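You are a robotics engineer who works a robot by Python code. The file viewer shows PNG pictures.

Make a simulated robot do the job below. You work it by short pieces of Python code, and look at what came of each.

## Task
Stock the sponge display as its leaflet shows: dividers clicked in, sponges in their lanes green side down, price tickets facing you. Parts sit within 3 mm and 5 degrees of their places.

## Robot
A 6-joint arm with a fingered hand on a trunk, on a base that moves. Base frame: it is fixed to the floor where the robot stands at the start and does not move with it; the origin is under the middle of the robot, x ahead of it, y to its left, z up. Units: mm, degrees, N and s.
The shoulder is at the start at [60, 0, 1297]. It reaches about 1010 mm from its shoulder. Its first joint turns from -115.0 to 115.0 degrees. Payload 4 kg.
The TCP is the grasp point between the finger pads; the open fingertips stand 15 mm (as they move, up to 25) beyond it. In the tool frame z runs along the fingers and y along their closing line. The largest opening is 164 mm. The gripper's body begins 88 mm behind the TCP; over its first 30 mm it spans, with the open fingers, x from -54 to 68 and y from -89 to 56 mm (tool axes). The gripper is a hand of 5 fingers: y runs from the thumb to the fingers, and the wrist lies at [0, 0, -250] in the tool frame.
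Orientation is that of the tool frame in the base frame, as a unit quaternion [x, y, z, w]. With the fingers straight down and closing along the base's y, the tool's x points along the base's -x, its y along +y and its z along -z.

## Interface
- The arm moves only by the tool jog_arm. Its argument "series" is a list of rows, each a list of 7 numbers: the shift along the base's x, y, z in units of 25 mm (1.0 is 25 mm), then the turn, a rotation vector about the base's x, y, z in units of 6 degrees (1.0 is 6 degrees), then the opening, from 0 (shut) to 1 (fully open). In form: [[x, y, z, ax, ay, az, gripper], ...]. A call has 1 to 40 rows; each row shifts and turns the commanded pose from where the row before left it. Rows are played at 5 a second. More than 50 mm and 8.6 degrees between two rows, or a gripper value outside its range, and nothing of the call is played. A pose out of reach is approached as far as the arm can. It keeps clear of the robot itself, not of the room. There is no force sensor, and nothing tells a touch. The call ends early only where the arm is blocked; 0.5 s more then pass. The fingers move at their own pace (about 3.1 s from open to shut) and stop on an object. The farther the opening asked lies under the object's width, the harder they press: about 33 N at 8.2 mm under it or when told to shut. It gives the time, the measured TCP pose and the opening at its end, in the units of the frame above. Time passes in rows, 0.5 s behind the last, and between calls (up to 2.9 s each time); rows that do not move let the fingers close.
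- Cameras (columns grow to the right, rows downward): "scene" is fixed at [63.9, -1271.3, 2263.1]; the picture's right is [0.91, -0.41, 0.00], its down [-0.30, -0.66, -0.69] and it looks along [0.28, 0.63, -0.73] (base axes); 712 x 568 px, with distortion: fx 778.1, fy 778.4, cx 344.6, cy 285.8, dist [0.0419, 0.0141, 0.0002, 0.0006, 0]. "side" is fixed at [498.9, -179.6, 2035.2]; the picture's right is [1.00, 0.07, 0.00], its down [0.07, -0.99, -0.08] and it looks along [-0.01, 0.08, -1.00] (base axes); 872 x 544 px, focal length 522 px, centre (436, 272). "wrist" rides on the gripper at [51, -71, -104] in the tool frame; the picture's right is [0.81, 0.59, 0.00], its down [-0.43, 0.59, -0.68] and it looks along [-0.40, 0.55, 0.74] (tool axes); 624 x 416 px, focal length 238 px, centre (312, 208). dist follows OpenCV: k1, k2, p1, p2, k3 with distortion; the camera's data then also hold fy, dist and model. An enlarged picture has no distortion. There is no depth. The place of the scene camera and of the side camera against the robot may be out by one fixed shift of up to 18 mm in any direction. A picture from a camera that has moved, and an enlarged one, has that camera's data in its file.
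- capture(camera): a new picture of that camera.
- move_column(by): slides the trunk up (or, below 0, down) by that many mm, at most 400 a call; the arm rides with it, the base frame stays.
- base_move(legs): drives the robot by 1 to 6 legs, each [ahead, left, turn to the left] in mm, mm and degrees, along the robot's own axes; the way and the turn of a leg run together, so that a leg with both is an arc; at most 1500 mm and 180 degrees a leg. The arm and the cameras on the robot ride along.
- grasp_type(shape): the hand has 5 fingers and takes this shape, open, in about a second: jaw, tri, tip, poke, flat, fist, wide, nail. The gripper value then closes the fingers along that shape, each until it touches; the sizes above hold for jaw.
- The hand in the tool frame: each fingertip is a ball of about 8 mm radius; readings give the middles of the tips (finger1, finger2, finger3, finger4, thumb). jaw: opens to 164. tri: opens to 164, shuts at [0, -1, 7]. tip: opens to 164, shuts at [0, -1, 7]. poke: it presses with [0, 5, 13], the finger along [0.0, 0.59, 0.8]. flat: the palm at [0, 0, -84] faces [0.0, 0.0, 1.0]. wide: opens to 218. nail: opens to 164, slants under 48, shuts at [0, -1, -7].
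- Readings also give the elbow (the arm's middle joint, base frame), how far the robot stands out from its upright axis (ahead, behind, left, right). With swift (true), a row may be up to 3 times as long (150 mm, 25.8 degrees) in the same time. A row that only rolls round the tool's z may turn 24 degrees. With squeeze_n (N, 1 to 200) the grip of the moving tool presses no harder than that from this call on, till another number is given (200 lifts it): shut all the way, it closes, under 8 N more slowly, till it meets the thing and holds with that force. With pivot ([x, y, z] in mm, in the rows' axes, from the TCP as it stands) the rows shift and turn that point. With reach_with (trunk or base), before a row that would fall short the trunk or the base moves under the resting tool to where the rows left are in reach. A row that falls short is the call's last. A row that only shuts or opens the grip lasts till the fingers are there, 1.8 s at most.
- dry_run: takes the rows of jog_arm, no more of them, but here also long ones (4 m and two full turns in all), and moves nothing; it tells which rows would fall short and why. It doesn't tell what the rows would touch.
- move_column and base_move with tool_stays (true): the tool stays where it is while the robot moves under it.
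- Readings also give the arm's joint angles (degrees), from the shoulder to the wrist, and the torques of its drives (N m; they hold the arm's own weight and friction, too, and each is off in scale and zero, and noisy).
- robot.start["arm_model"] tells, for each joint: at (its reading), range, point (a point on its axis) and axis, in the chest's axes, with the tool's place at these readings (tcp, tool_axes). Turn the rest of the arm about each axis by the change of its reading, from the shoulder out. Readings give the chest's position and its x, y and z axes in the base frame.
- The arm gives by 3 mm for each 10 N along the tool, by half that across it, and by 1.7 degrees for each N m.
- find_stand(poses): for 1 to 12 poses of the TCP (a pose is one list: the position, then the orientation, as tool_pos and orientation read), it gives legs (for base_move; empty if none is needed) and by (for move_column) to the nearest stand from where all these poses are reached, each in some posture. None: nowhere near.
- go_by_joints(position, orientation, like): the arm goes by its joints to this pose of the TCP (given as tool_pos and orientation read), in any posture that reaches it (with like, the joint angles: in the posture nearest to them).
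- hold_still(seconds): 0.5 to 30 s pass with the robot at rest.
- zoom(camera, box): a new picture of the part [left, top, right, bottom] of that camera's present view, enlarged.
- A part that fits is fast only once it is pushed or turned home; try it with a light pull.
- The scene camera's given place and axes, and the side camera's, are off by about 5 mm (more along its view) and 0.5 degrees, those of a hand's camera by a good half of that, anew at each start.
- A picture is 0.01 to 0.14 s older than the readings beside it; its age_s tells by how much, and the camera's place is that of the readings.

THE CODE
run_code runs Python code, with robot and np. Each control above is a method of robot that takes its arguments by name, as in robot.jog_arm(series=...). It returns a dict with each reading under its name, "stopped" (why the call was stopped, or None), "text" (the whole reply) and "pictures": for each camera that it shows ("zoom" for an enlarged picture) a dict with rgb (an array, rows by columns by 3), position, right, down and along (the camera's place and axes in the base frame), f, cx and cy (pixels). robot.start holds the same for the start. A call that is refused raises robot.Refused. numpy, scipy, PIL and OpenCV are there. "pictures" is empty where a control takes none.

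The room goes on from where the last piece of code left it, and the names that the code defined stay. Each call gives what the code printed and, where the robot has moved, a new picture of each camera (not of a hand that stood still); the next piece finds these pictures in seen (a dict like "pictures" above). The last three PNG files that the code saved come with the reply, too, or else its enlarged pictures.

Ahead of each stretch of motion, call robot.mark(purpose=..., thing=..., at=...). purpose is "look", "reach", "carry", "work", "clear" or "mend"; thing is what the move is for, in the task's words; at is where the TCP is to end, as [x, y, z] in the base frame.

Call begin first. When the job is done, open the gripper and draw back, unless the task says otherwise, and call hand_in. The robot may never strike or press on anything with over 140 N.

Request:
begin()

```text
The code runs in /workdir/runs/start0.
clock: 0.0
tool_pos: [374.4, 185.1, 1234.0]
orientation: [0.0, 1.0, -0.001, 0.0]
opening: 163.9
shape: jaw
fingertips: [[85.7, -27.8, 7.1], [53.6, 73.0, 6.9], [-53.4, 73.0, 6.9], [-85.1, -28.0, 6.5], [0.2, -89.9, 7.9]]
joint angles: [-30.1, -7.3, 0.0, 127.1, 0.0, 60.2, -59.9]
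joint torques: [0.37, -7.74, 0.62, -8.99, -0.09, 0.03, -0.06]
elbow: [55.4, -3.9, 1652.8]
trunk travel left (down, up): [-825.0, 165.0]
robot x, y, heading: [0.2, 2.9, 0.0]
stands out: [472.0, 308.0, 308.0, 308.0]
chest position: [-0.2, 1.4, 1297.8]
chest axes: [[1.0, 0.0, -0.0004], [0.0, 1.0, -0.0013], [0.0004, 0.0013, 1.0]]
at 0 s; pictures: scene, wrist, side
```

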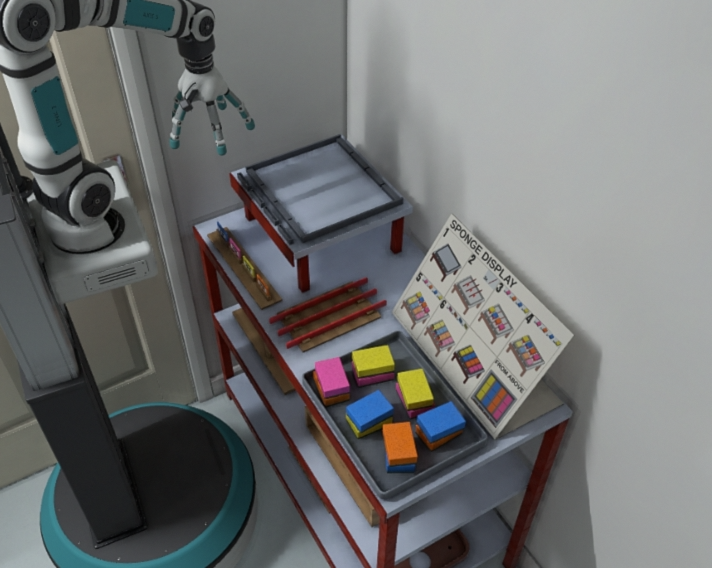

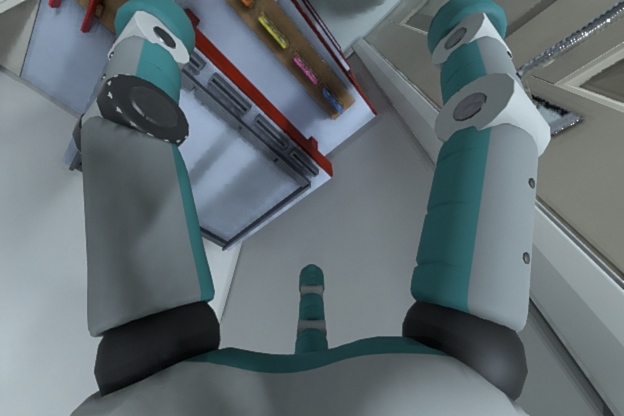

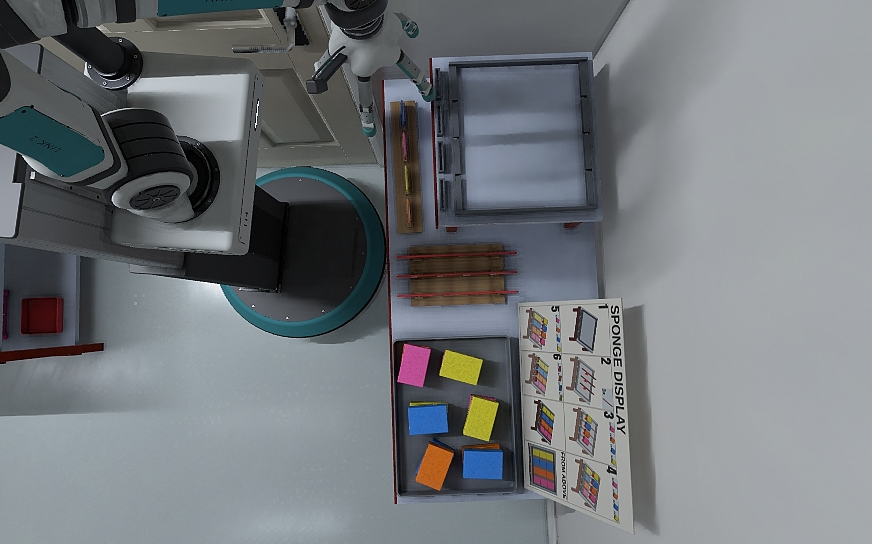

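```python
from PIL import Image
import cv2
print(robot.start.keys())
print(robot.start['arm_model'])
def save(p,name):
    Image.fromarray(p['rgb']).save(name)
Z={}
r=robot.zoom(camera='scene',box=[385,205,585,445]); Z['leaf_s']=r['pictures']['zoom']; print(Z['leaf_s']['rgb'].shape, {k:v for k,v in Z['leaf_s'].items() if k!='rgb'})
r=robot.zoom(camera='side',box=[510,290,650,540]); Z['leaf_t']=r['pictures']['zoom']
```

```text
dict_keys(['stopped', 'text', 'clock', 'tool_pos', 'orientation', 'opening', 'shape', 'fingertips', 'joint angles', 'joint torques', 'elbow', 'trunk travel left (down, up)', 'robot x, y, heading', 'stands out', 'chest position', 'chest axes', 'pictures', 'arm_model'])
{'at': [-30.12, -7.32, 0.0, 127.14, 0.01, 60.17, -59.89], 'range': [[-112.0, 112.0], [-18.0, 155.0], [0.0, 0.0], [2.0, 147.0], [-164.0, 164.0], [-81.0, 81.0], [-172.0, 172.0]], 'point': [[59.5, -1.5, -99.6], [59.5, -1.6, 0.4], [47.8, -8.5, 105.3], [53.9, -5.2, 355.2], [167.7, 60.8, 324.8], [374.1, 180.7, 188.3], [374.1, 180.8, 118.3]], 'axis': [[0.0004, 0.0013, -1.0], [-0.5018, 0.865, 0.0009], [0.0, 0.0, 0.0], [-0.5018, 0.865, 0.0009], [0.7506, 0.4359, -0.4965], [-0.5017, 0.8651, 0.0011], [0.0003, 0.0015, -1.0]], 'slides': [False, False, False, False, False, False, False], 'tcp': [374.1, 181.0, -61.7], 'tool_axes': [[-1.0, 0.0, -0.0003], [0.0, 1.0, 0.0015], [0.0003, 0.0015, -1.0]]}
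(571, 712, 3) {'position': array([   63.9, -1271.3,  2263.1]), 'right': array([ 0.9122, -0.4097,  0.    ]), 'down': array([-0.2974, -0.6622, -0.6878]), 'along': array([ 0.2818,  0.6274, -0.7259]), 'f': 1853.9, 'cx': 22.8, 'cy': 192.3, 'age_s': 0.073}
at 0 s; pictures: 002_zoom.png, 003_zoom.png
```

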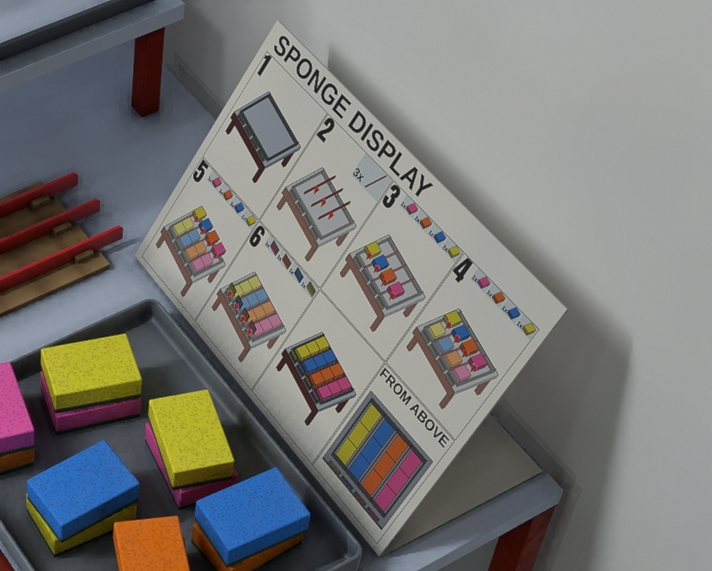

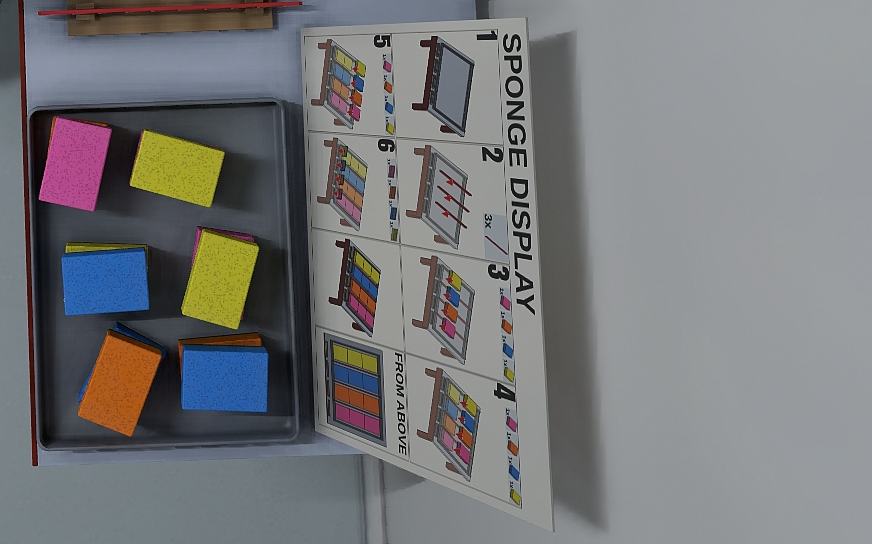

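```python
def zoom(cam,box):
    return robot.zoom(camera=cam,box=box)['pictures']['zoom']
ims=[]
for i,b in enumerate([[520,300,610,356],[520,350,610,406],[520,400,610,456],[520,450,610,506]]):
    pass
def zs(cam,box,name,rot=0):
    p=zoom(cam,box); 
    a=p['rgb']
    if rot: a=np.rot90(a,rot).copy()
    Image.fromarray(a).save(name); return p
a=zoom('side',[505,295,650,385]); b=zoom('side',[505,370,650,460]); c=zoom('side',[505,440,650,530])
for n,p in zip('abc',(a,b,c)):
    Image.fromarray(np.rot90(p['rgb'],1).copy()).resize((816,1308),Image.LANCZOS).save(f'l{n}.png')
```

```text
at 0 s; pictures: la.png, lb.png, lc.png
```

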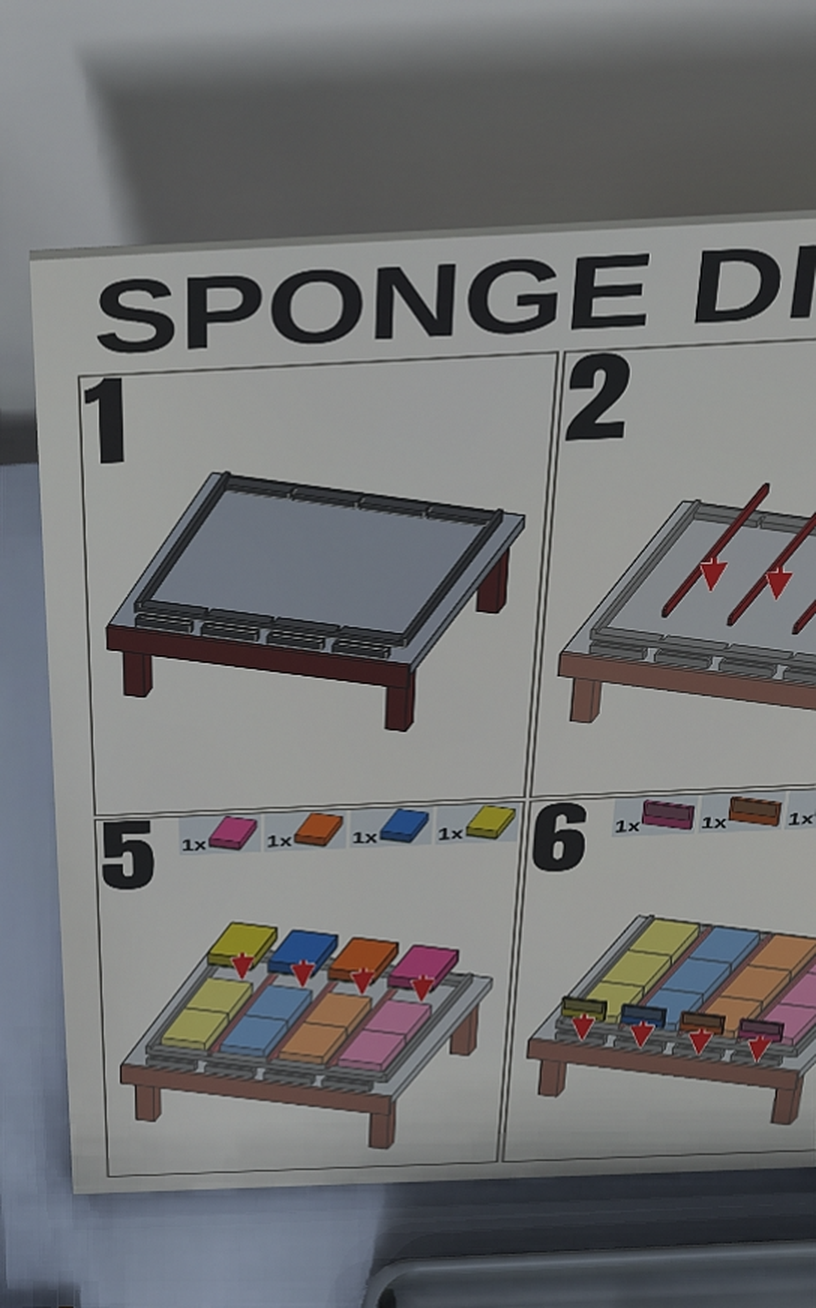

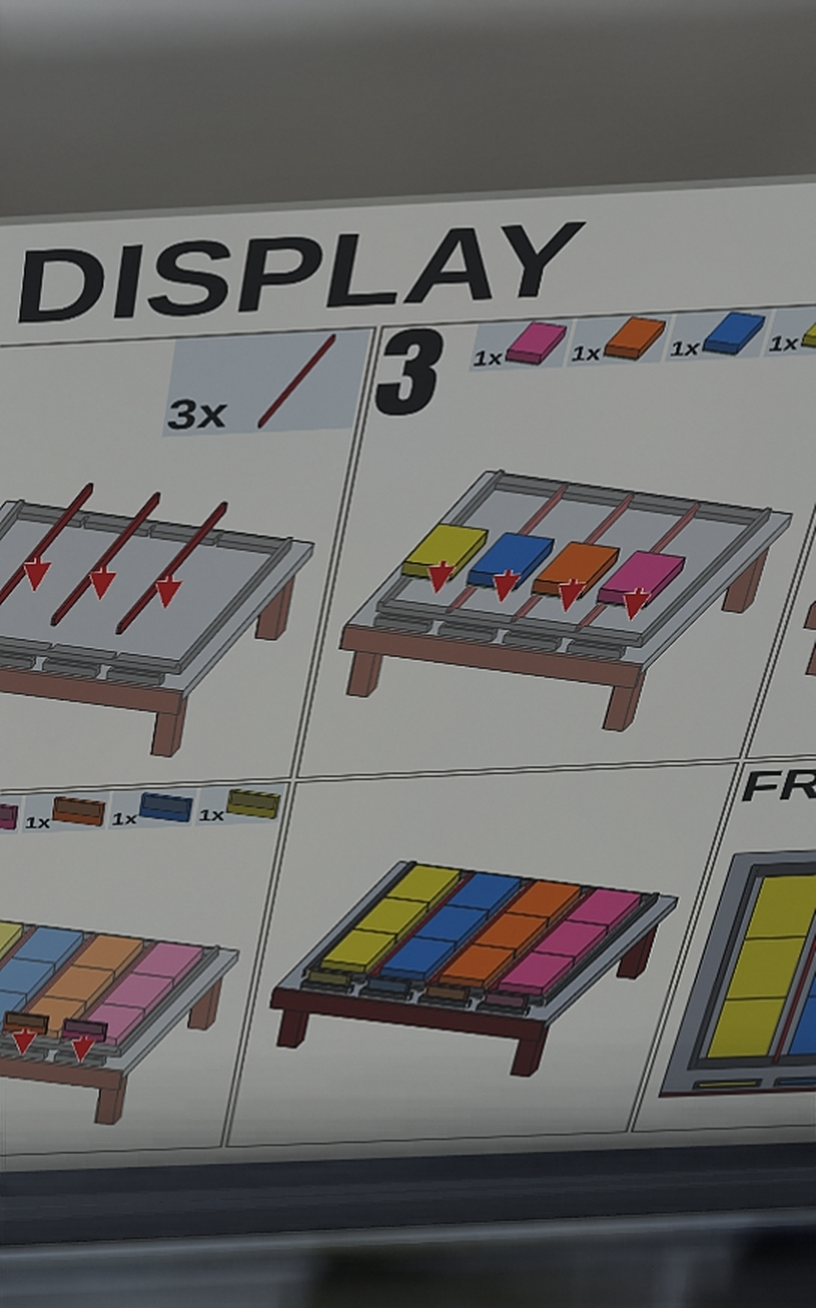

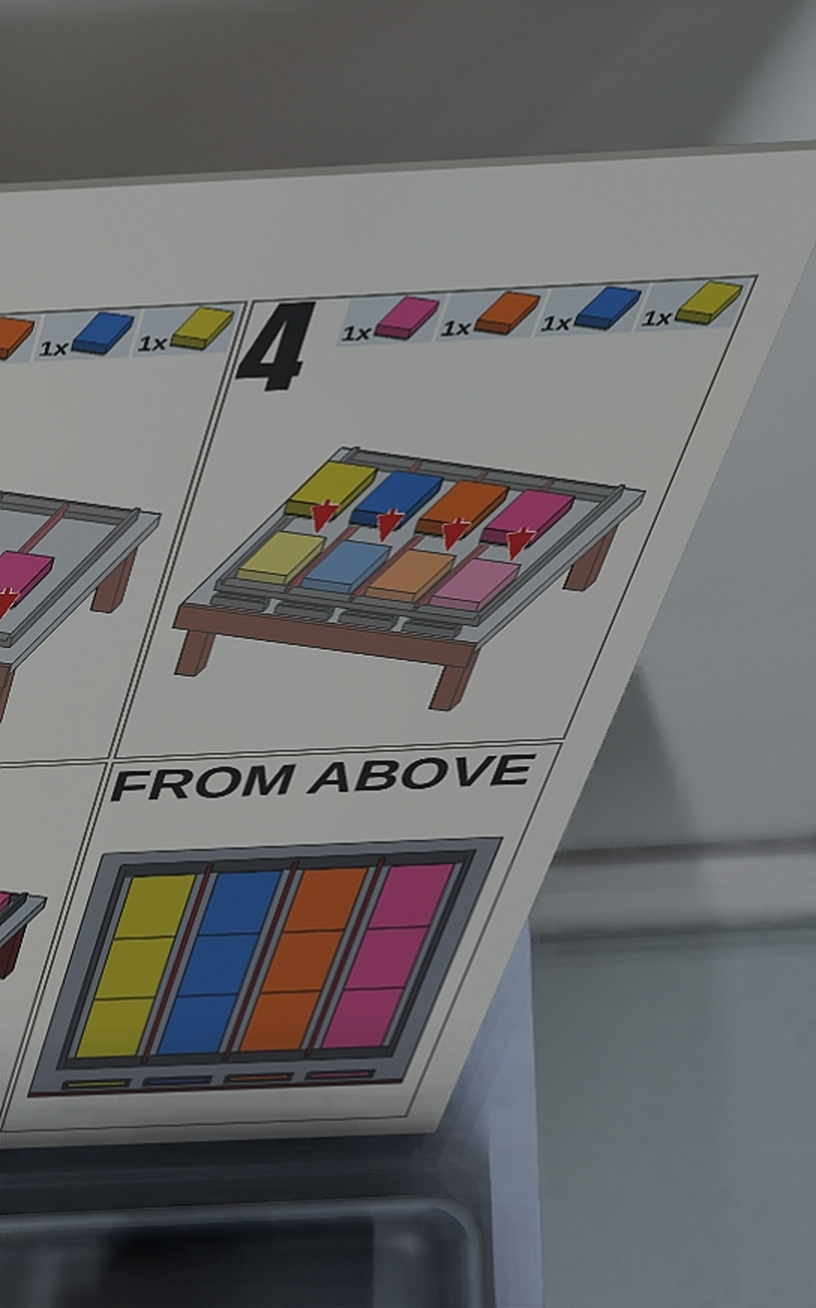

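```python
Z['disp_t']=zs('side',[420,45,620,240],'a.png')
Z['disp_s']=zs('scene',[220,125,420,295],'b.png')
Z['div_s']=zs('scene',[260,265,400,365],'c.png')
```

```text
at 0 s; pictures: a.png, b.png, c.png
```

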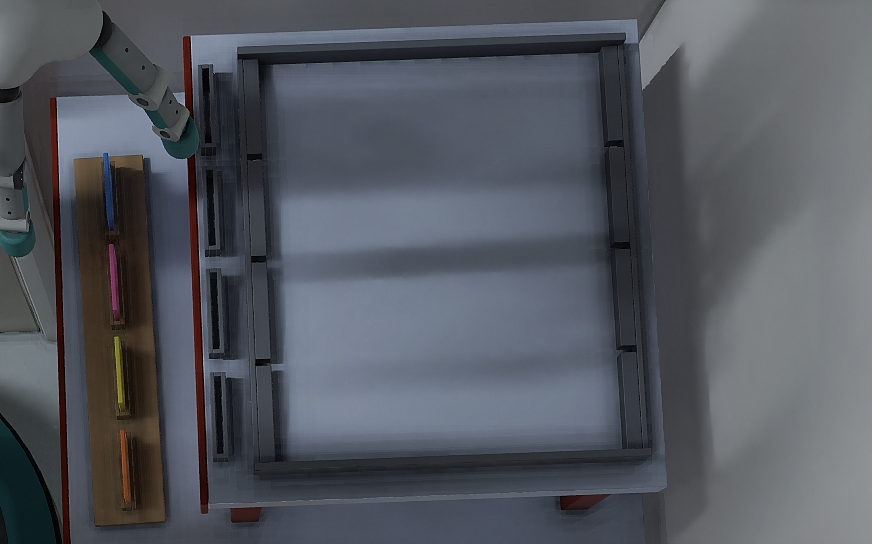

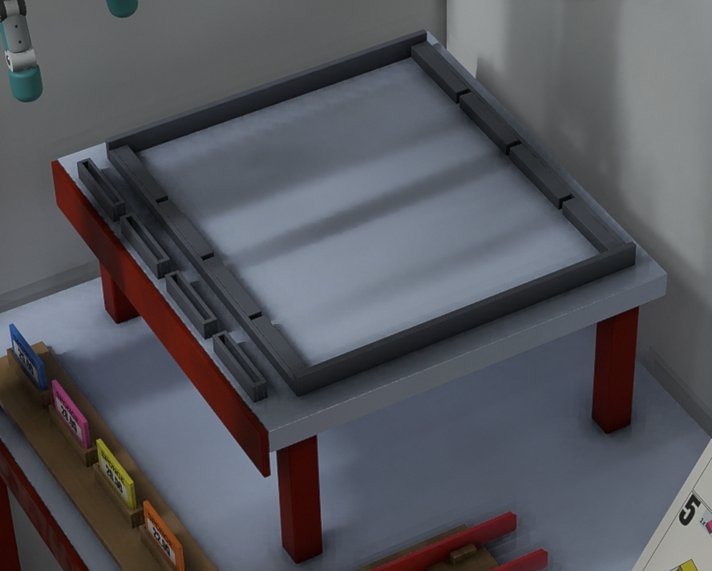

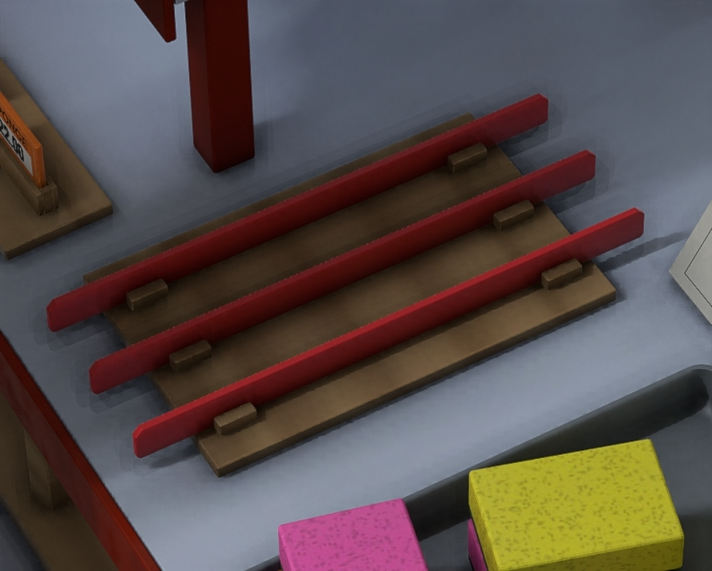

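```python
Z['div_t']=zs('side',[385,230,530,320],'a.png')
Z['tick_s']=zs('scene',[190,210,310,310],'b.png')
Z['sp_s']=zs('scene',[300,330,490,490],'c.png')
```

```text
at 0 s; pictures: a.png, b.png, c.png
```

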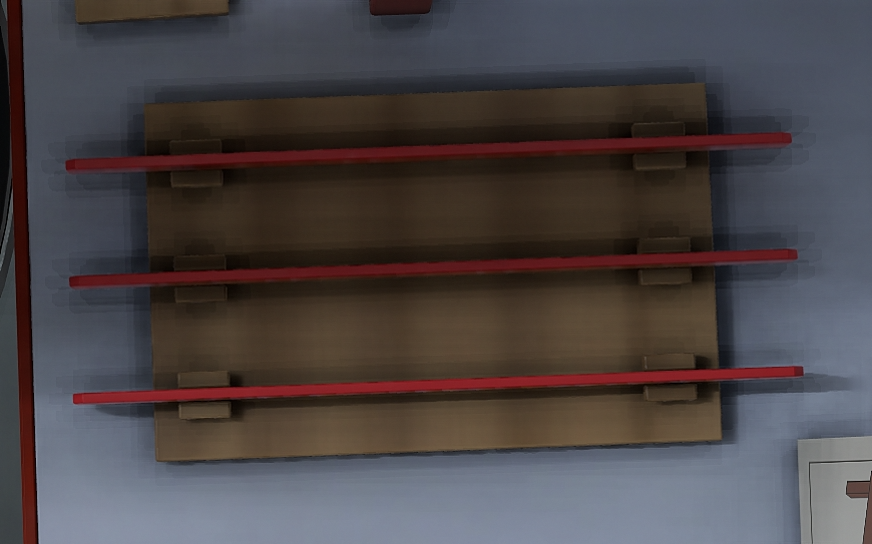

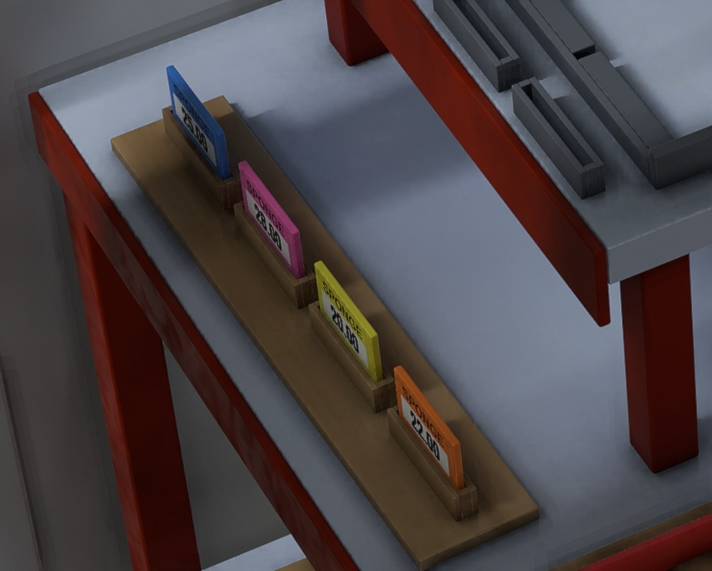

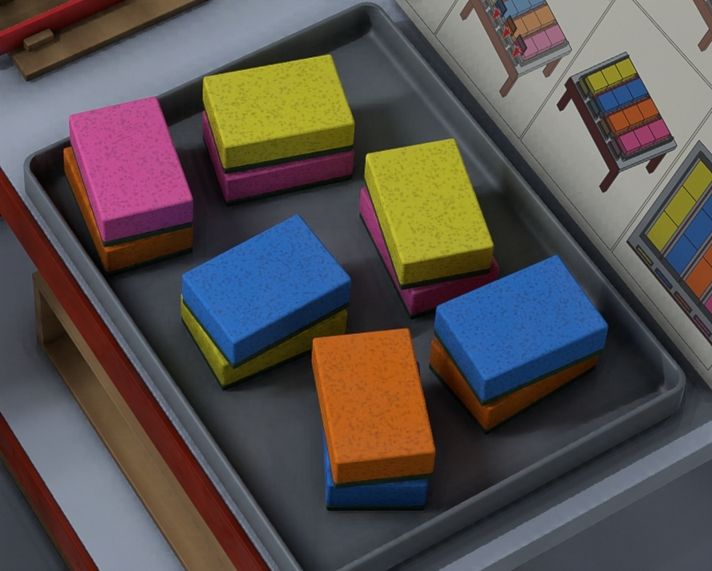

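```python
from scipy.spatial.transform import Rotation as Rot
from scipy.optimize import least_squares
np.set_printoptions(precision=2,suppress=True,linewidth=160)
for k,p in robot.start['pictures'].items():
    print(k,{a:b for a,b in p.items() if a!='rgb'})
def camR(p):
    M=np.array([p['right'],p['down'],p['along']],float)
    U,_,Vt=np.linalg.svd(M); return U@Vt
def ray(p,uv):
    R=camR(p); d=np.array([(uv[0]-p['cx'])/p['f'],(uv[1]-p['cy'])/p.get('fy',p['f']),1.0])
    d=R.T@d; return np.array(p['position'],float),d/np.linalg.norm(d)
def proj(p,X):
    X=np.atleast_2d(X); q=(X-np.array(p['position']))@camR(p).T
    return np.c_[p['cx']+p['f']*q[:,0]/q[:,2],p['cy']+p.get('fy',p['f'])*q[:,1]/q[:,2]]
def onz(p,uv,z):
    o,d=ray(p,uv); return o+d*(z-o[2])/d[2]
def tri(obs):
    A=np.zeros((3,3));b=np.zeros(3);rs=[ray(p,uv) for p,uv in obs]
    for o,d in rs:
        M=np.eye(3)-np.outer(d,d);A+=M;b+=M@o
    X=np.linalg.solve(A,b)
    return X,[round(float(np.linalg.norm(np.cross(X-o,d))),1) for o,d in rs]
for n,a,b in [('disp near-right top',('disp_t',(208,503)),('disp_s',(270,433))),
              ('disp far-right',('disp_t',(666,487)),('disp_s',(666,273))),
              ('disp far-left',('disp_t',(637,20)),('disp_s',(429,33))),
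              ('disp near-left',('disp_t',(190,37)),('disp_s',(57,159))),
              ('wall near right',('disp_t',(254,463)),('disp_s',(297,371))),
              ('wall far right',('disp_t',(651,448)),('disp_s',(634,243))),
              ('wall far left',('disp_t',(624,33)),('disp_s',(425,31))),
              ('wall near left',('disp_t',(238,47)),('disp_s',(106,143))),
              ('div3 near',('div_t',(74,398)),('div_s',(137,434))),
              ('div3 far',('div_t',(802,371)),('div_s',(641,211))),
              ('div1 near',('div_t',(67,163)),('div_s',(50,305))),
              ('div1 far',('div_t',(791,137)),('div_s',(545,97))),
              ('board',('div_t',(156,460)),('div_s',(218,468))),
              ('board',('div_t',(721,439)),('div_s',(616,291))),
             ]:
    print(n,*tri([(Z[a[0]],a[1]),(Z[b[0]],b[1])]))
```

```text
scene {'position': array([   63.9, -1271.3,  2263.1]), 'right': array([ 0.91, -0.41,  0.  ]), 'down': array([-0.3 , -0.66, -0.69]), 'along': array([ 0.28,  0.63, -0.73]), 'f': 778.1, 'cx': 344.6, 'cy': 285.8, 'fy': 778.4, 'dist': array([0.04, 0.01, 0.  , 0.  , 0.  ]), 'model': 'radial', 'age_s': 0.073}
wrist {'position': array([ 322.2,  112.4, 1337.2]), 'right': array([-0.81,  0.59,  0.  ]), 'down': array([0.43, 0.6 , 0.68]), 'along': array([ 0.4 ,  0.55, -0.74]), 'f': 238.1, 'cx': 312.0, 'cy': 208.0, 'age_s': 0.045}
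side {'position': array([ 498.9, -179.6, 2035.2]), 'right': array([1.  , 0.07, 0.  ]), 'down': array([ 0.07, -0.99, -0.08]), 'along': array([-0.01,  0.08, -1.  ]), 'f': 521.7, 'cx': 436.0, 'cy': 272.0, 'age_s': 0.103}
disp near-right top [496.34  -2.29 965.1 ] [5.6, 5.6]
disp far-right [834.16  34.31 964.98] [4.2, 4.2]
disp far-left [797.88 394.59 960.09] [4.9, 4.9]
disp near-left [457.25 352.09 969.09] [4.8, 4.8]
wall near right [528.43  24.95 989.76] [6.3, 6.3]
wall far right [817.72  58.96 981.05] [5.1, 5.1]
wall far left [783.66 372.52 980.63] [5.7, 5.7]
wall near left [494.7  340.66 981.05] [5.3, 5.3]
div3 near [ 412.25 -150.39  832.89] [5.3, 5.3]
div3 far [ 689.4  -120.1   830.74] [4.3, 4.3]
div1 near [402.85 -60.57 834.6 ] [5.2, 5.2]
div1 far [680.04 -30.09 830.23] [4.3, 4.3]
board [ 444.03 -171.5   815.26] [4.8, 4.8]
board [ 662.5  -147.93  812.95] [4.6, 4.6]
at 0 s; pictures: none, as the robot has not moved
```

```python
Z['hand_s']=zs('scene',[140,40,290,160],'a.png')
Z['hand_t']=zs('side',[290,0,530,150],'b.png')
Z['w0']=zs('wrist',[100,0,400,200],'c.png')
print({k:v for k,v in Z['w0'].items() if k!='rgb'})
print(robot.start['text'])
```

```text
{'position': array([ 322.2,  112.4, 1337.2]), 'right': array([-0.81,  0.59,  0.  ]), 'down': array([0.43, 0.6 , 0.68]), 'along': array([ 0.4 ,  0.55, -0.74]), 'f': 495.2, 'cx': 441.0, 'cy': 432.6, 'age_s': 0.045}
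clock: 0.0
tool_pos: [374.4, 185.1, 1234.0]
orientation: [0.0, 1.0, -0.001, 0.0]
opening: 163.9
shape: jaw
fingertips: [[85.7, -27.8, 7.1], [53.6, 73.0, 6.9], [-53.4, 73.0, 6.9], [-85.1, -28.0, 6.5], [0.2, -89.9, 7.9]]
joint angles: [-30.1, -7.3, 0.0, 127.1, 0.0, 60.2, -59.9]
joint torques: [0.37, -7.74, 0.62, -8.99, -0.09, 0.03, -0.06]
elbow: [55.4, -3.9, 1652.8]
trunk travel left (down, up): [-825.0, 165.0]
robot x, y, heading: [0.2, 2.9, 0.0]
stands out: [472.0, 308.0, 308.0, 308.0]
chest position: [-0.2, 1.4, 1297.8]
chest axes: [[1.0, 0.0, -0.0004], [0.0, 1.0, -0.0013], [0.0004, 0.0013, 1.0]]
at 0 s; pictures: a.png, b.png, c.png
```

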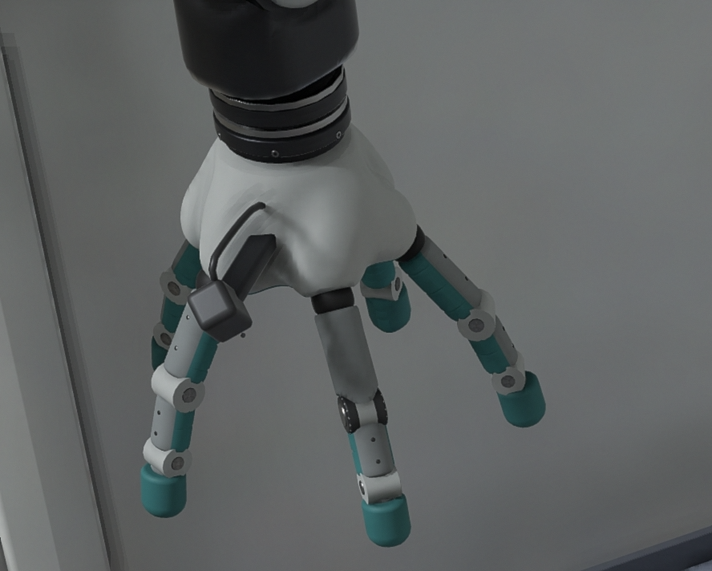

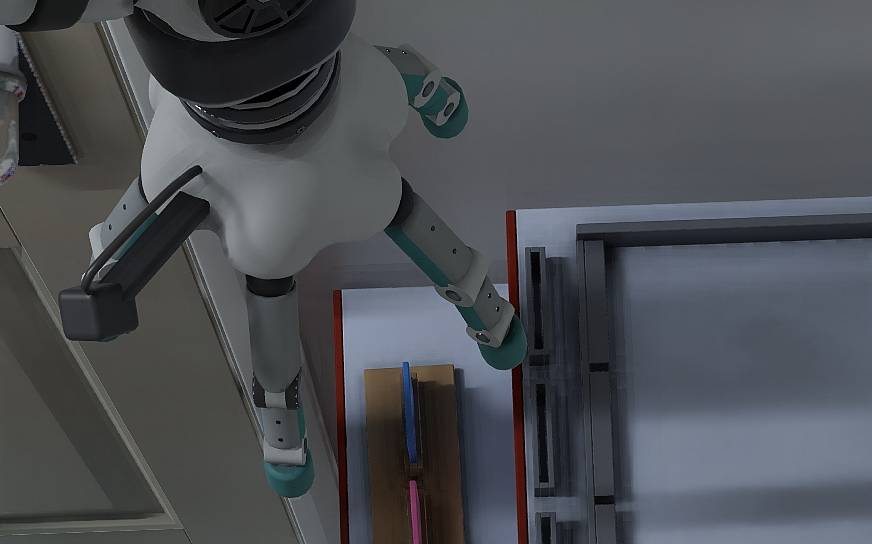

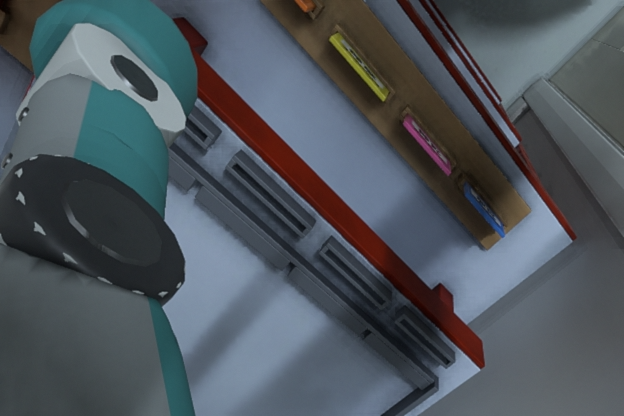

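```python
Z['slotn_s']=zs('scene',[235,165,305,245],'a.png')
Z['slotf_s']=zs('scene',[330,130,415,215],'b.png')
Z['slotn_t']=zs('side',[425,130,500,225],'c.png')
```

```text
at 0 s; pictures: a.png, b.png, c.png
```

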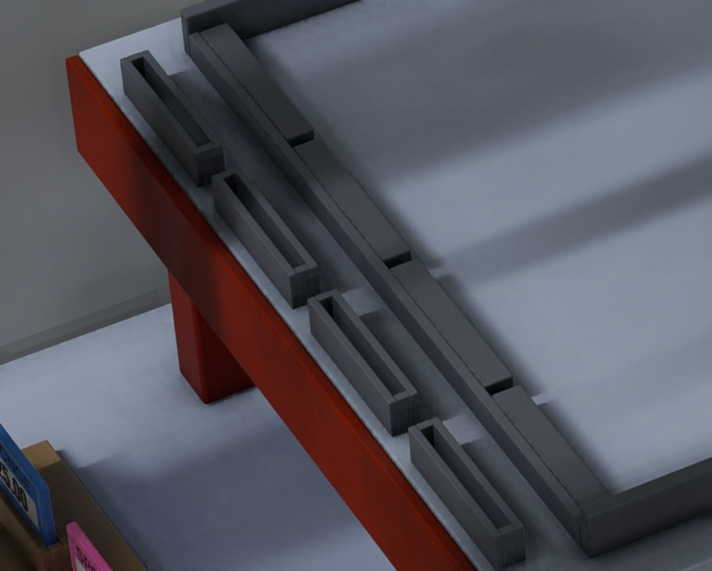

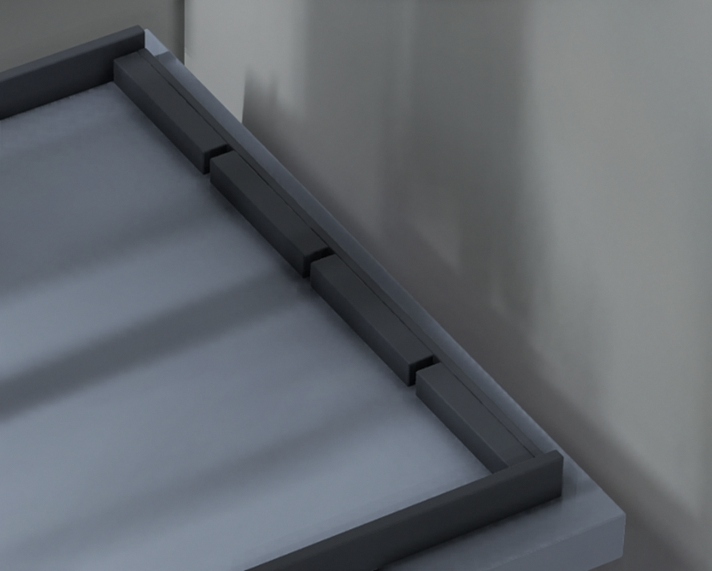

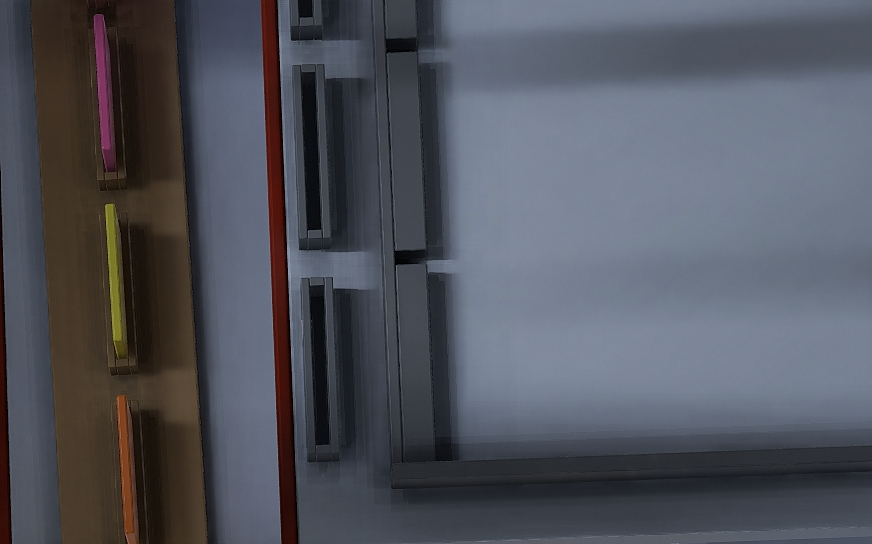

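```python
S0=robot.start
def pose(r): return np.array(r['tool_pos'],float),Rot.from_quat(r['orientation'])
def tips(r):
    p,R=pose(r); return p+R.apply(np.array(r['fingertips']))
print(S0['orientation'],S0['tool_pos'])
T=tips(S0);print(T)
print(proj(Z['hand_s'],T));print(proj(Z['hand_t'],T))
print(proj(S0['pictures']['wrist'],T))
w=S0['pictures']['wrist']
with np.printoptions(precision=5):
    print(w['position'],w['right'],w['down'],w['along'])
    p,R=pose(S0); print(R.inv().apply(w['position']-p)); print(R.inv().apply(camR(w)))
Z['th_s']=zs('scene',[165,120,235,160],'a.png')
Z['th_t']=zs('side',[350,70,450,145],'b.png')
print(proj(Z['th_s'],T));print(proj(Z['th_t'],T))
```

```text
[0.0, 1.0, -0.001, 0.0] [374.4, 185.1, 1234.0]
[[ 288.7   157.29 1226.96]
 [ 320.8   258.09 1226.95]
 [ 427.8   258.09 1226.95]
 [ 459.5   157.09 1227.56]
 [ 374.2    95.18 1226.28]]
[[147.68 516.56]
 [156.08 384.35]
 [369.11 332.32]
 [498.48 426.5 ]
 [366.65 546.35]]
[[106.81 333.78]
 [198.4  118.94]
 [438.63 134.96]
 [493.78 359.71]
 [289.51 484.86]]
[[449.22  47.84]
 [440.49 225.43]
 [312.   276.26]
 [185.28 226.05]
 [177.96  47.51]]
[ 322.2  112.4 1337.2] [-0.8092  0.5875  0.0012] [0.4337 0.5961 0.6757] [ 0.3962  0.5473 -0.7372]
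[  52.2      -72.90625 -103.05439]
[[ 0.80924  0.58747 -0.00237]
 [-0.43374  0.59474 -0.67687]
 [-0.39624  0.54878  0.7361 ]]
[[ 64.03 375.86]
 [ 82.02  92.62]
 [538.41 -18.85]
 [815.56 182.92]
 [533.14 439.68]]
[[-149.86  159.8 ]
 [  33.31 -269.88]
 [ 513.77 -237.84]
 [ 624.06  211.66]
 [ 215.52  461.94]]
at 0 s; pictures: a.png, b.png
```

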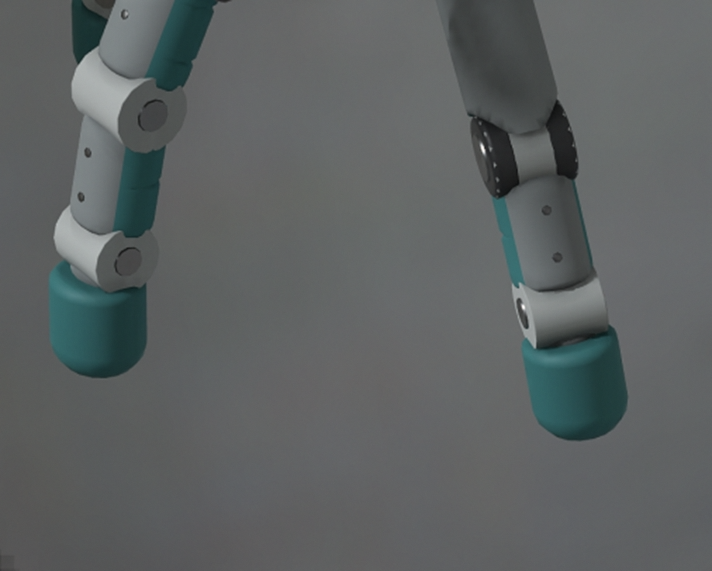

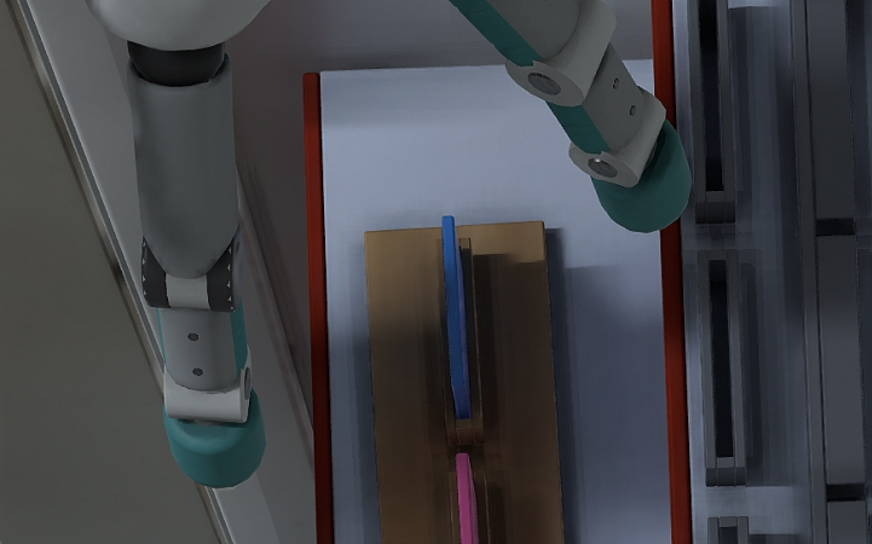

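```python
# pictures of fixed cameras: corrected by (shift, rotvec) per camera
CAL={'scene':np.zeros(6),'side':np.zeros(6)}
def camname(p):
    pos=np.array(p['position'])
    if np.linalg.norm(pos-[63.9,-1271.3,2263.1])<1: return 'scene'
    if np.linalg.norm(pos-[498.9,-179.6,2035.2])<1: return 'side'
    return 'wrist'
def corr(p,c):
    q=dict(p); R=Rot.from_rotvec(np.radians(c[3:])).apply(camR(p))
    q['position']=np.array(p['position'])+c[:3]; q['right'],q['down'],q['along']=R; return q
def C(p): return corr(p,CAL[camname(p)])
pairs=[(('disp_t',(208,503)),('disp_s',(270,433))),(('disp_t',(666,487)),('disp_s',(666,273))),(('disp_t',(637,20)),('disp_s',(429,33))),
(('disp_t',(190,37)),('disp_s',(57,159))),(('disp_t',(651,448)),('disp_s',(634,243))),(('disp_t',(624,33)),('disp_s',(425,31))),(('disp_t',(238,47)),('disp_s',(106,143))),
(('div_t',(74,398)),('div_s',(137,434))),(('div_t',(802,371)),('div_s',(641,211))),(('div_t',(67,163)),('div_s',(50,305))),(('div_t',(791,137)),('div_s',(545,97))),
(('div_t',(156,460)),('div_s',(218,468))),(('div_t',(721,439)),('div_s',(616,291))),
(('leaf_t',(94,211)),('sp_s',(191,200))),(('leaf_t',(39,200)),('sp_s',(101,222))),(('leaf_t',(267,412)),('sp_s',(607,327))),(('leaf_t',(131,436)),('sp_s',(434,445))),(('leaf_t',(225,153)),('sp_s',(332,55)))]
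tipobs=[('th_s',0,(98,340)),('th_s',4,(579,402)),('hand_s',3,(523,409)),('hand_s',2,(390,315)),('th_t',4,(217,450)),('th_t',3,(645,195)),('hand_t',2,(445,119))]
def res(x):
    c={'scene':x[:6],'side':x[6:12]}; r=[]
    for a,b in pairs:
        o1,d1=ray(corr(Z[a[0]],c['side']),a[1]);o2,d2=ray(corr(Z[b[0]],c['scene']),b[1])
        n=np.cross(d1,d2);r.append((o2-o1)@n/np.linalg.norm(n)/0.7)
    for n,i,uv in tipobs:
        o,d=ray(corr(Z[n],c[camname(Z[n])]),uv); r+=list(np.cross(T[i]-o,d)/1.0)
    r+=list((x[:3]-x[12:])/4)+list((x[6:9]-x[12:])/4)+list(x[12:]/9)+list(x[3:6]/0.35)+list(x[9:12]/0.35)
    return np.array(r)
s=least_squares(res,np.zeros(15)); print(s.x); print(s.fun)
CAL['scene']=s.x[:6];CAL['side']=s.x[6:12]
for a,b in pairs: print(a,*tri([(C(Z[a[0]]),a[1]),(C(Z[b[0]]),b[1])]))
sd=C(S0['pictures']['side'])
print('table edge',onz(sd,(384,81),805),onz(sd,(394,503),805))
print('base ring',onz(sd,(385,250),250),onz(sd,(385,250),150))
print('leaflet',onz(sd,(518,303),805),onz(sd,(524,487),805))
print(tri([(C(Z['leaf_t']),(527,18)),(C(Z['leaf_s']),(278,21))]),tri([(C(Z['leaf_t']),(553,531)),(C(Z['leaf_s']),(566,309))]))
```

```text
[ -1.74  10.44 -15.63   0.03   0.08   0.22  -3.81   3.6  -16.2   -0.08  -0.07   0.07  -2.53   6.39 -14.48]
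[ 2.58 -0.83 -0.65 -1.44  1.49  1.59  0.21  1.49 -1.04  0.89 -1.51  0.22 -0.16 -0.92 -1.85 -0.97  1.68  0.45  0.27  1.04  1.5   0.4   0.01  0.13 -0.04 -0.4
 -0.58 -0.06  0.28  0.4  -0.67  0.42  0.25 -0.49 -1.69 -0.69  0.56 -0.33 -0.23  0.2   1.01 -0.29 -0.32 -0.7  -0.43 -0.28  0.71 -1.61  0.1   0.24  0.62 -0.23
 -0.21  0.2 ]
('disp_t', (208, 503)) [489.38   0.15 958.03] [0.9, 0.9]
('disp_t', (666, 487)) [823.14  35.63 961.26] [0.3, 0.3]
('disp_t', (637, 20)) [786.34 391.96 956.22] [0.2, 0.2]
('disp_t', (190, 37)) [449.8  352.74 960.49] [0.5, 0.5]
('disp_t', (651, 448)) [806.86  60.04 977.05] [0.5, 0.5]
('disp_t', (624, 33)) [772.41 370.27 976.36] [0.6, 0.6]
('disp_t', (238, 47)) [486.99 341.14 972.81] [0.1, 0.1]
('div_t', (74, 398)) [ 406.3  -146.97  826.43] [0.5, 0.5]
('div_t', (802, 371)) [ 680.78 -116.94  826.52] [0.4, 0.4]
('div_t', (67, 163)) [396.75 -57.76 827.91] [0.3, 0.3]
('div_t', (791, 137)) [671.28 -27.78 825.97] [0.5, 0.5]
('div_t', (156, 460)) [ 437.89 -167.93  809.21] [0.1, 0.1]
('div_t', (721, 439)) [ 654.26 -144.51  808.61] [0.1, 0.1]
('leaf_t', (94, 211)) [ 478.99 -341.63  865.09] [0.3, 0.3]
('leaf_t', (39, 200)) [ 422.86 -334.51  865.13] [0.6, 0.6]
('leaf_t', (267, 412)) [ 663.78 -524.97  866.3 ] [0.3, 0.3]
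('leaf_t', (131, 436)) [ 531.96 -556.14  871.16] [0.6, 0.6]
('leaf_t', (225, 153)) [ 606.76 -275.05  865.73] [0.2, 0.2]
table edge [333.23 365.57 805.  ] [ 432.25 -612.62  805.  ]
base ring [308.92  20.59 250.  ] [298.4  31.7 150. ]
leaflet [ 685.2  -142.84  805.  ] [ 723.07 -557.01  805.  ]
(array([ 833.39, -127.85, 1063.79]), [0.3, 0.3]) (array([ 872.02, -542.21, 1065.93]), [0.1, 0.1])
at 0 s; pictures: none, as the robot has not moved
```

```python
R0=Rot.from_quat([0,1,0,0])
def ori(yaw): return Rot.from_euler('z',yaw,degrees=True)*R0
AM=S0['arm_model']
def fk(q):
    p=np.array(AM['tcp'],float);R=np.array(AM['tool_axes'],float).T; el=None
    for j in range(6,-1,-1):
        ax=np.array(AM['axis'][j])
        if np.linalg.norm(ax)<.5: continue
        Rj=Rot.from_rotvec(ax/np.linalg.norm(ax)*np.radians(q[j]-AM['at'][j])).as_matrix();o=np.array(AM['point'][j])
        p=o+Rj@(p-o);R=Rj@R
    return p,Rot.from_matrix(R)
def ik(p,R,chest,q0=None):
    q0=np.array(AM['at'] if q0 is None else q0,float)
    def f(q):
        a,b=fk(q); return np.r_[a+chest-p,(b*R.inv()).as_rotvec()*300,q[2]]
    s=least_squares(f,q0); return s.x,np.linalg.norm(s.fun)
keys={'farleft':([718,323,990],6),'nearright':([565,72,990],6),'F':([620,-497,835],0),'E':([520,-505,835],65),'A':([455,-293,835],82),'A2':([455,-293,835],-98),'div':([535,-45,825],6),'tick':([400,280,850],96),'tick2':([400,280,850],-84),'tickp':([465,300,1000],-84),'tick4':([420,50,850],-84)}
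for ch in ([0,0,1297],[35,-25,1297],[35,-25,1330]):
    print(ch)
    for k,(p,y) in keys.items(): print('  ',k,*ik(np.array(p),ori(y),np.array(ch)))
print(robot.find_stand(poses=[list(p)+list(ori(y).as_quat()) for p,y in keys.values()]))
```

```text
[0, 0, 1297]
   farleft [-26.24  72.6    0.    41.03  -0.07  66.42 -69.74] 5.160847152186586e-13
   nearright [ -8.29  38.27  -0.   107.09  -0.13  34.67 -87.61] 1.090177087562471e-09
   F [  41.48   99.66   -0.     11.8    -0.08   66.96 -131.46] 12.97700801513257
   E [  47.56   79.34   -0.     52.18   -0.09   48.43 -202.5 ] 5.187430027899055e-11
   A [  36.41   57.69   -0.    102.7    -0.22   19.57 -208.2 ] 7.591161395699973e-11
   A2 [ 36.41  57.7   -0.   102.67  -0.22  19.59 -28.2 ] 5.86711230819632e-12
   div [   5.24   58.32   -0.    104.46   -0.26   17.23 -100.99] 6.677365927795195e-10
   tick [ -39.58   52.47    0.    113.14   -0.18   14.45 -146.25] 2.9439414974779313e-12
   tick2 [-39.56  52.47  -0.   113.13  -0.18  14.46  33.73] 5.92703200094628e-11
   tickp [-36.63  36.49  -0.   108.41  -0.08  35.16  30.69] 7.095893797360889e-13
   tick4 [ -8.1   49.     0.   126.23  -0.85   4.79   2.94] 2.301900141529065e-13
[35, -25, 1297]
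   farleft [-29.28  67.4   -0.    50.95  -0.07  61.7  -66.69] 2.4823259306327336e-13
   nearright [-11.84  35.2    0.   113.09  -0.13  31.74 -84.05] 1.6908553164824524e-11
   F [  41.84   84.82   -0.     40.99   -0.09   54.14 -131.79] 2.0745139129509764e-13
   E [  48.36   72.33    0.     67.12 -180.1   -40.51  -23.29] 2.770611979261708e-12
   A [  36.49   55.04    0.    110.77   -0.31   14.16 -208.2 ] 1.9954894711876937e-13
   A2 [ 36.49  55.05  -0.   110.74  -0.3   14.18 -28.2 ] 4.700599681508514e-13
   div [  2.41  56.25   0.   111.18  -0.35  12.58 -98.08] 4.2533729234821955e-13
   tick [ -45.1    51.97   -0.    114.75   -0.16   13.34 -140.75] 4.3731400921119756e-13
   tick2 [-45.08  51.98   0.   114.74  -0.16  13.35  39.23] 1.0153212043948784e-09
   tickp [-41.38  35.29  -0.   110.71  -0.08  34.06  35.44] 2.600554641446366e-12
   tick4 [-13.2   48.22  -0.   130.87  -4.08   0.95  11.27] 5.325913880958991e-13
[35, -25, 1330]
   farleft [-29.28  70.85   0.    49.39  -0.07  59.81 -66.69] 1.304457159289774e-13
   nearright [-11.83  39.62  -0.   112.1   -0.15  28.31 -84.04] 1.1984806137184391e-10
   F [  41.85   90.96   -0.     34.07   -0.09   54.93 -131.8 ] 1.7173136386404842e-10
   E [  48.36   76.97    0.     63.38 -180.1   -39.6   -23.29] 6.385446507339514e-13
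   A [  36.49   60.13    0.    107.74   -0.36   12.09 -208.15] 5.284756407559501e-13
   A2 [ 36.5   60.14  -0.   107.71  -0.36  12.12 -28.16] 6.570013732763533e-13
   div [  2.42  61.39  -0.   108.02  -0.41  10.6  -98.02] 1.0381256529714239e-12
   tick [ -45.1    57.16    0.    111.88   -0.2    11.02 -140.72] 2.962153984252209e-12
   tick2 [-45.07  57.16  -0.   111.88  -0.2   11.03  39.26] 1.6675581246759e-12
   tickp [-41.38  39.54   0.   109.86  -0.08  30.65  35.45] 1.4876232977910485e-11
   tick4 [-13.19  54.2   -0.   127.7    2.06  -1.88   5.13] 3.585753464953278e-11
{'stopped': None, 'text': 'legs: None\nby: None', 'legs': None, 'by': None, 'pictures': {}}
at 0 s; pictures: scene, wrist, side
```

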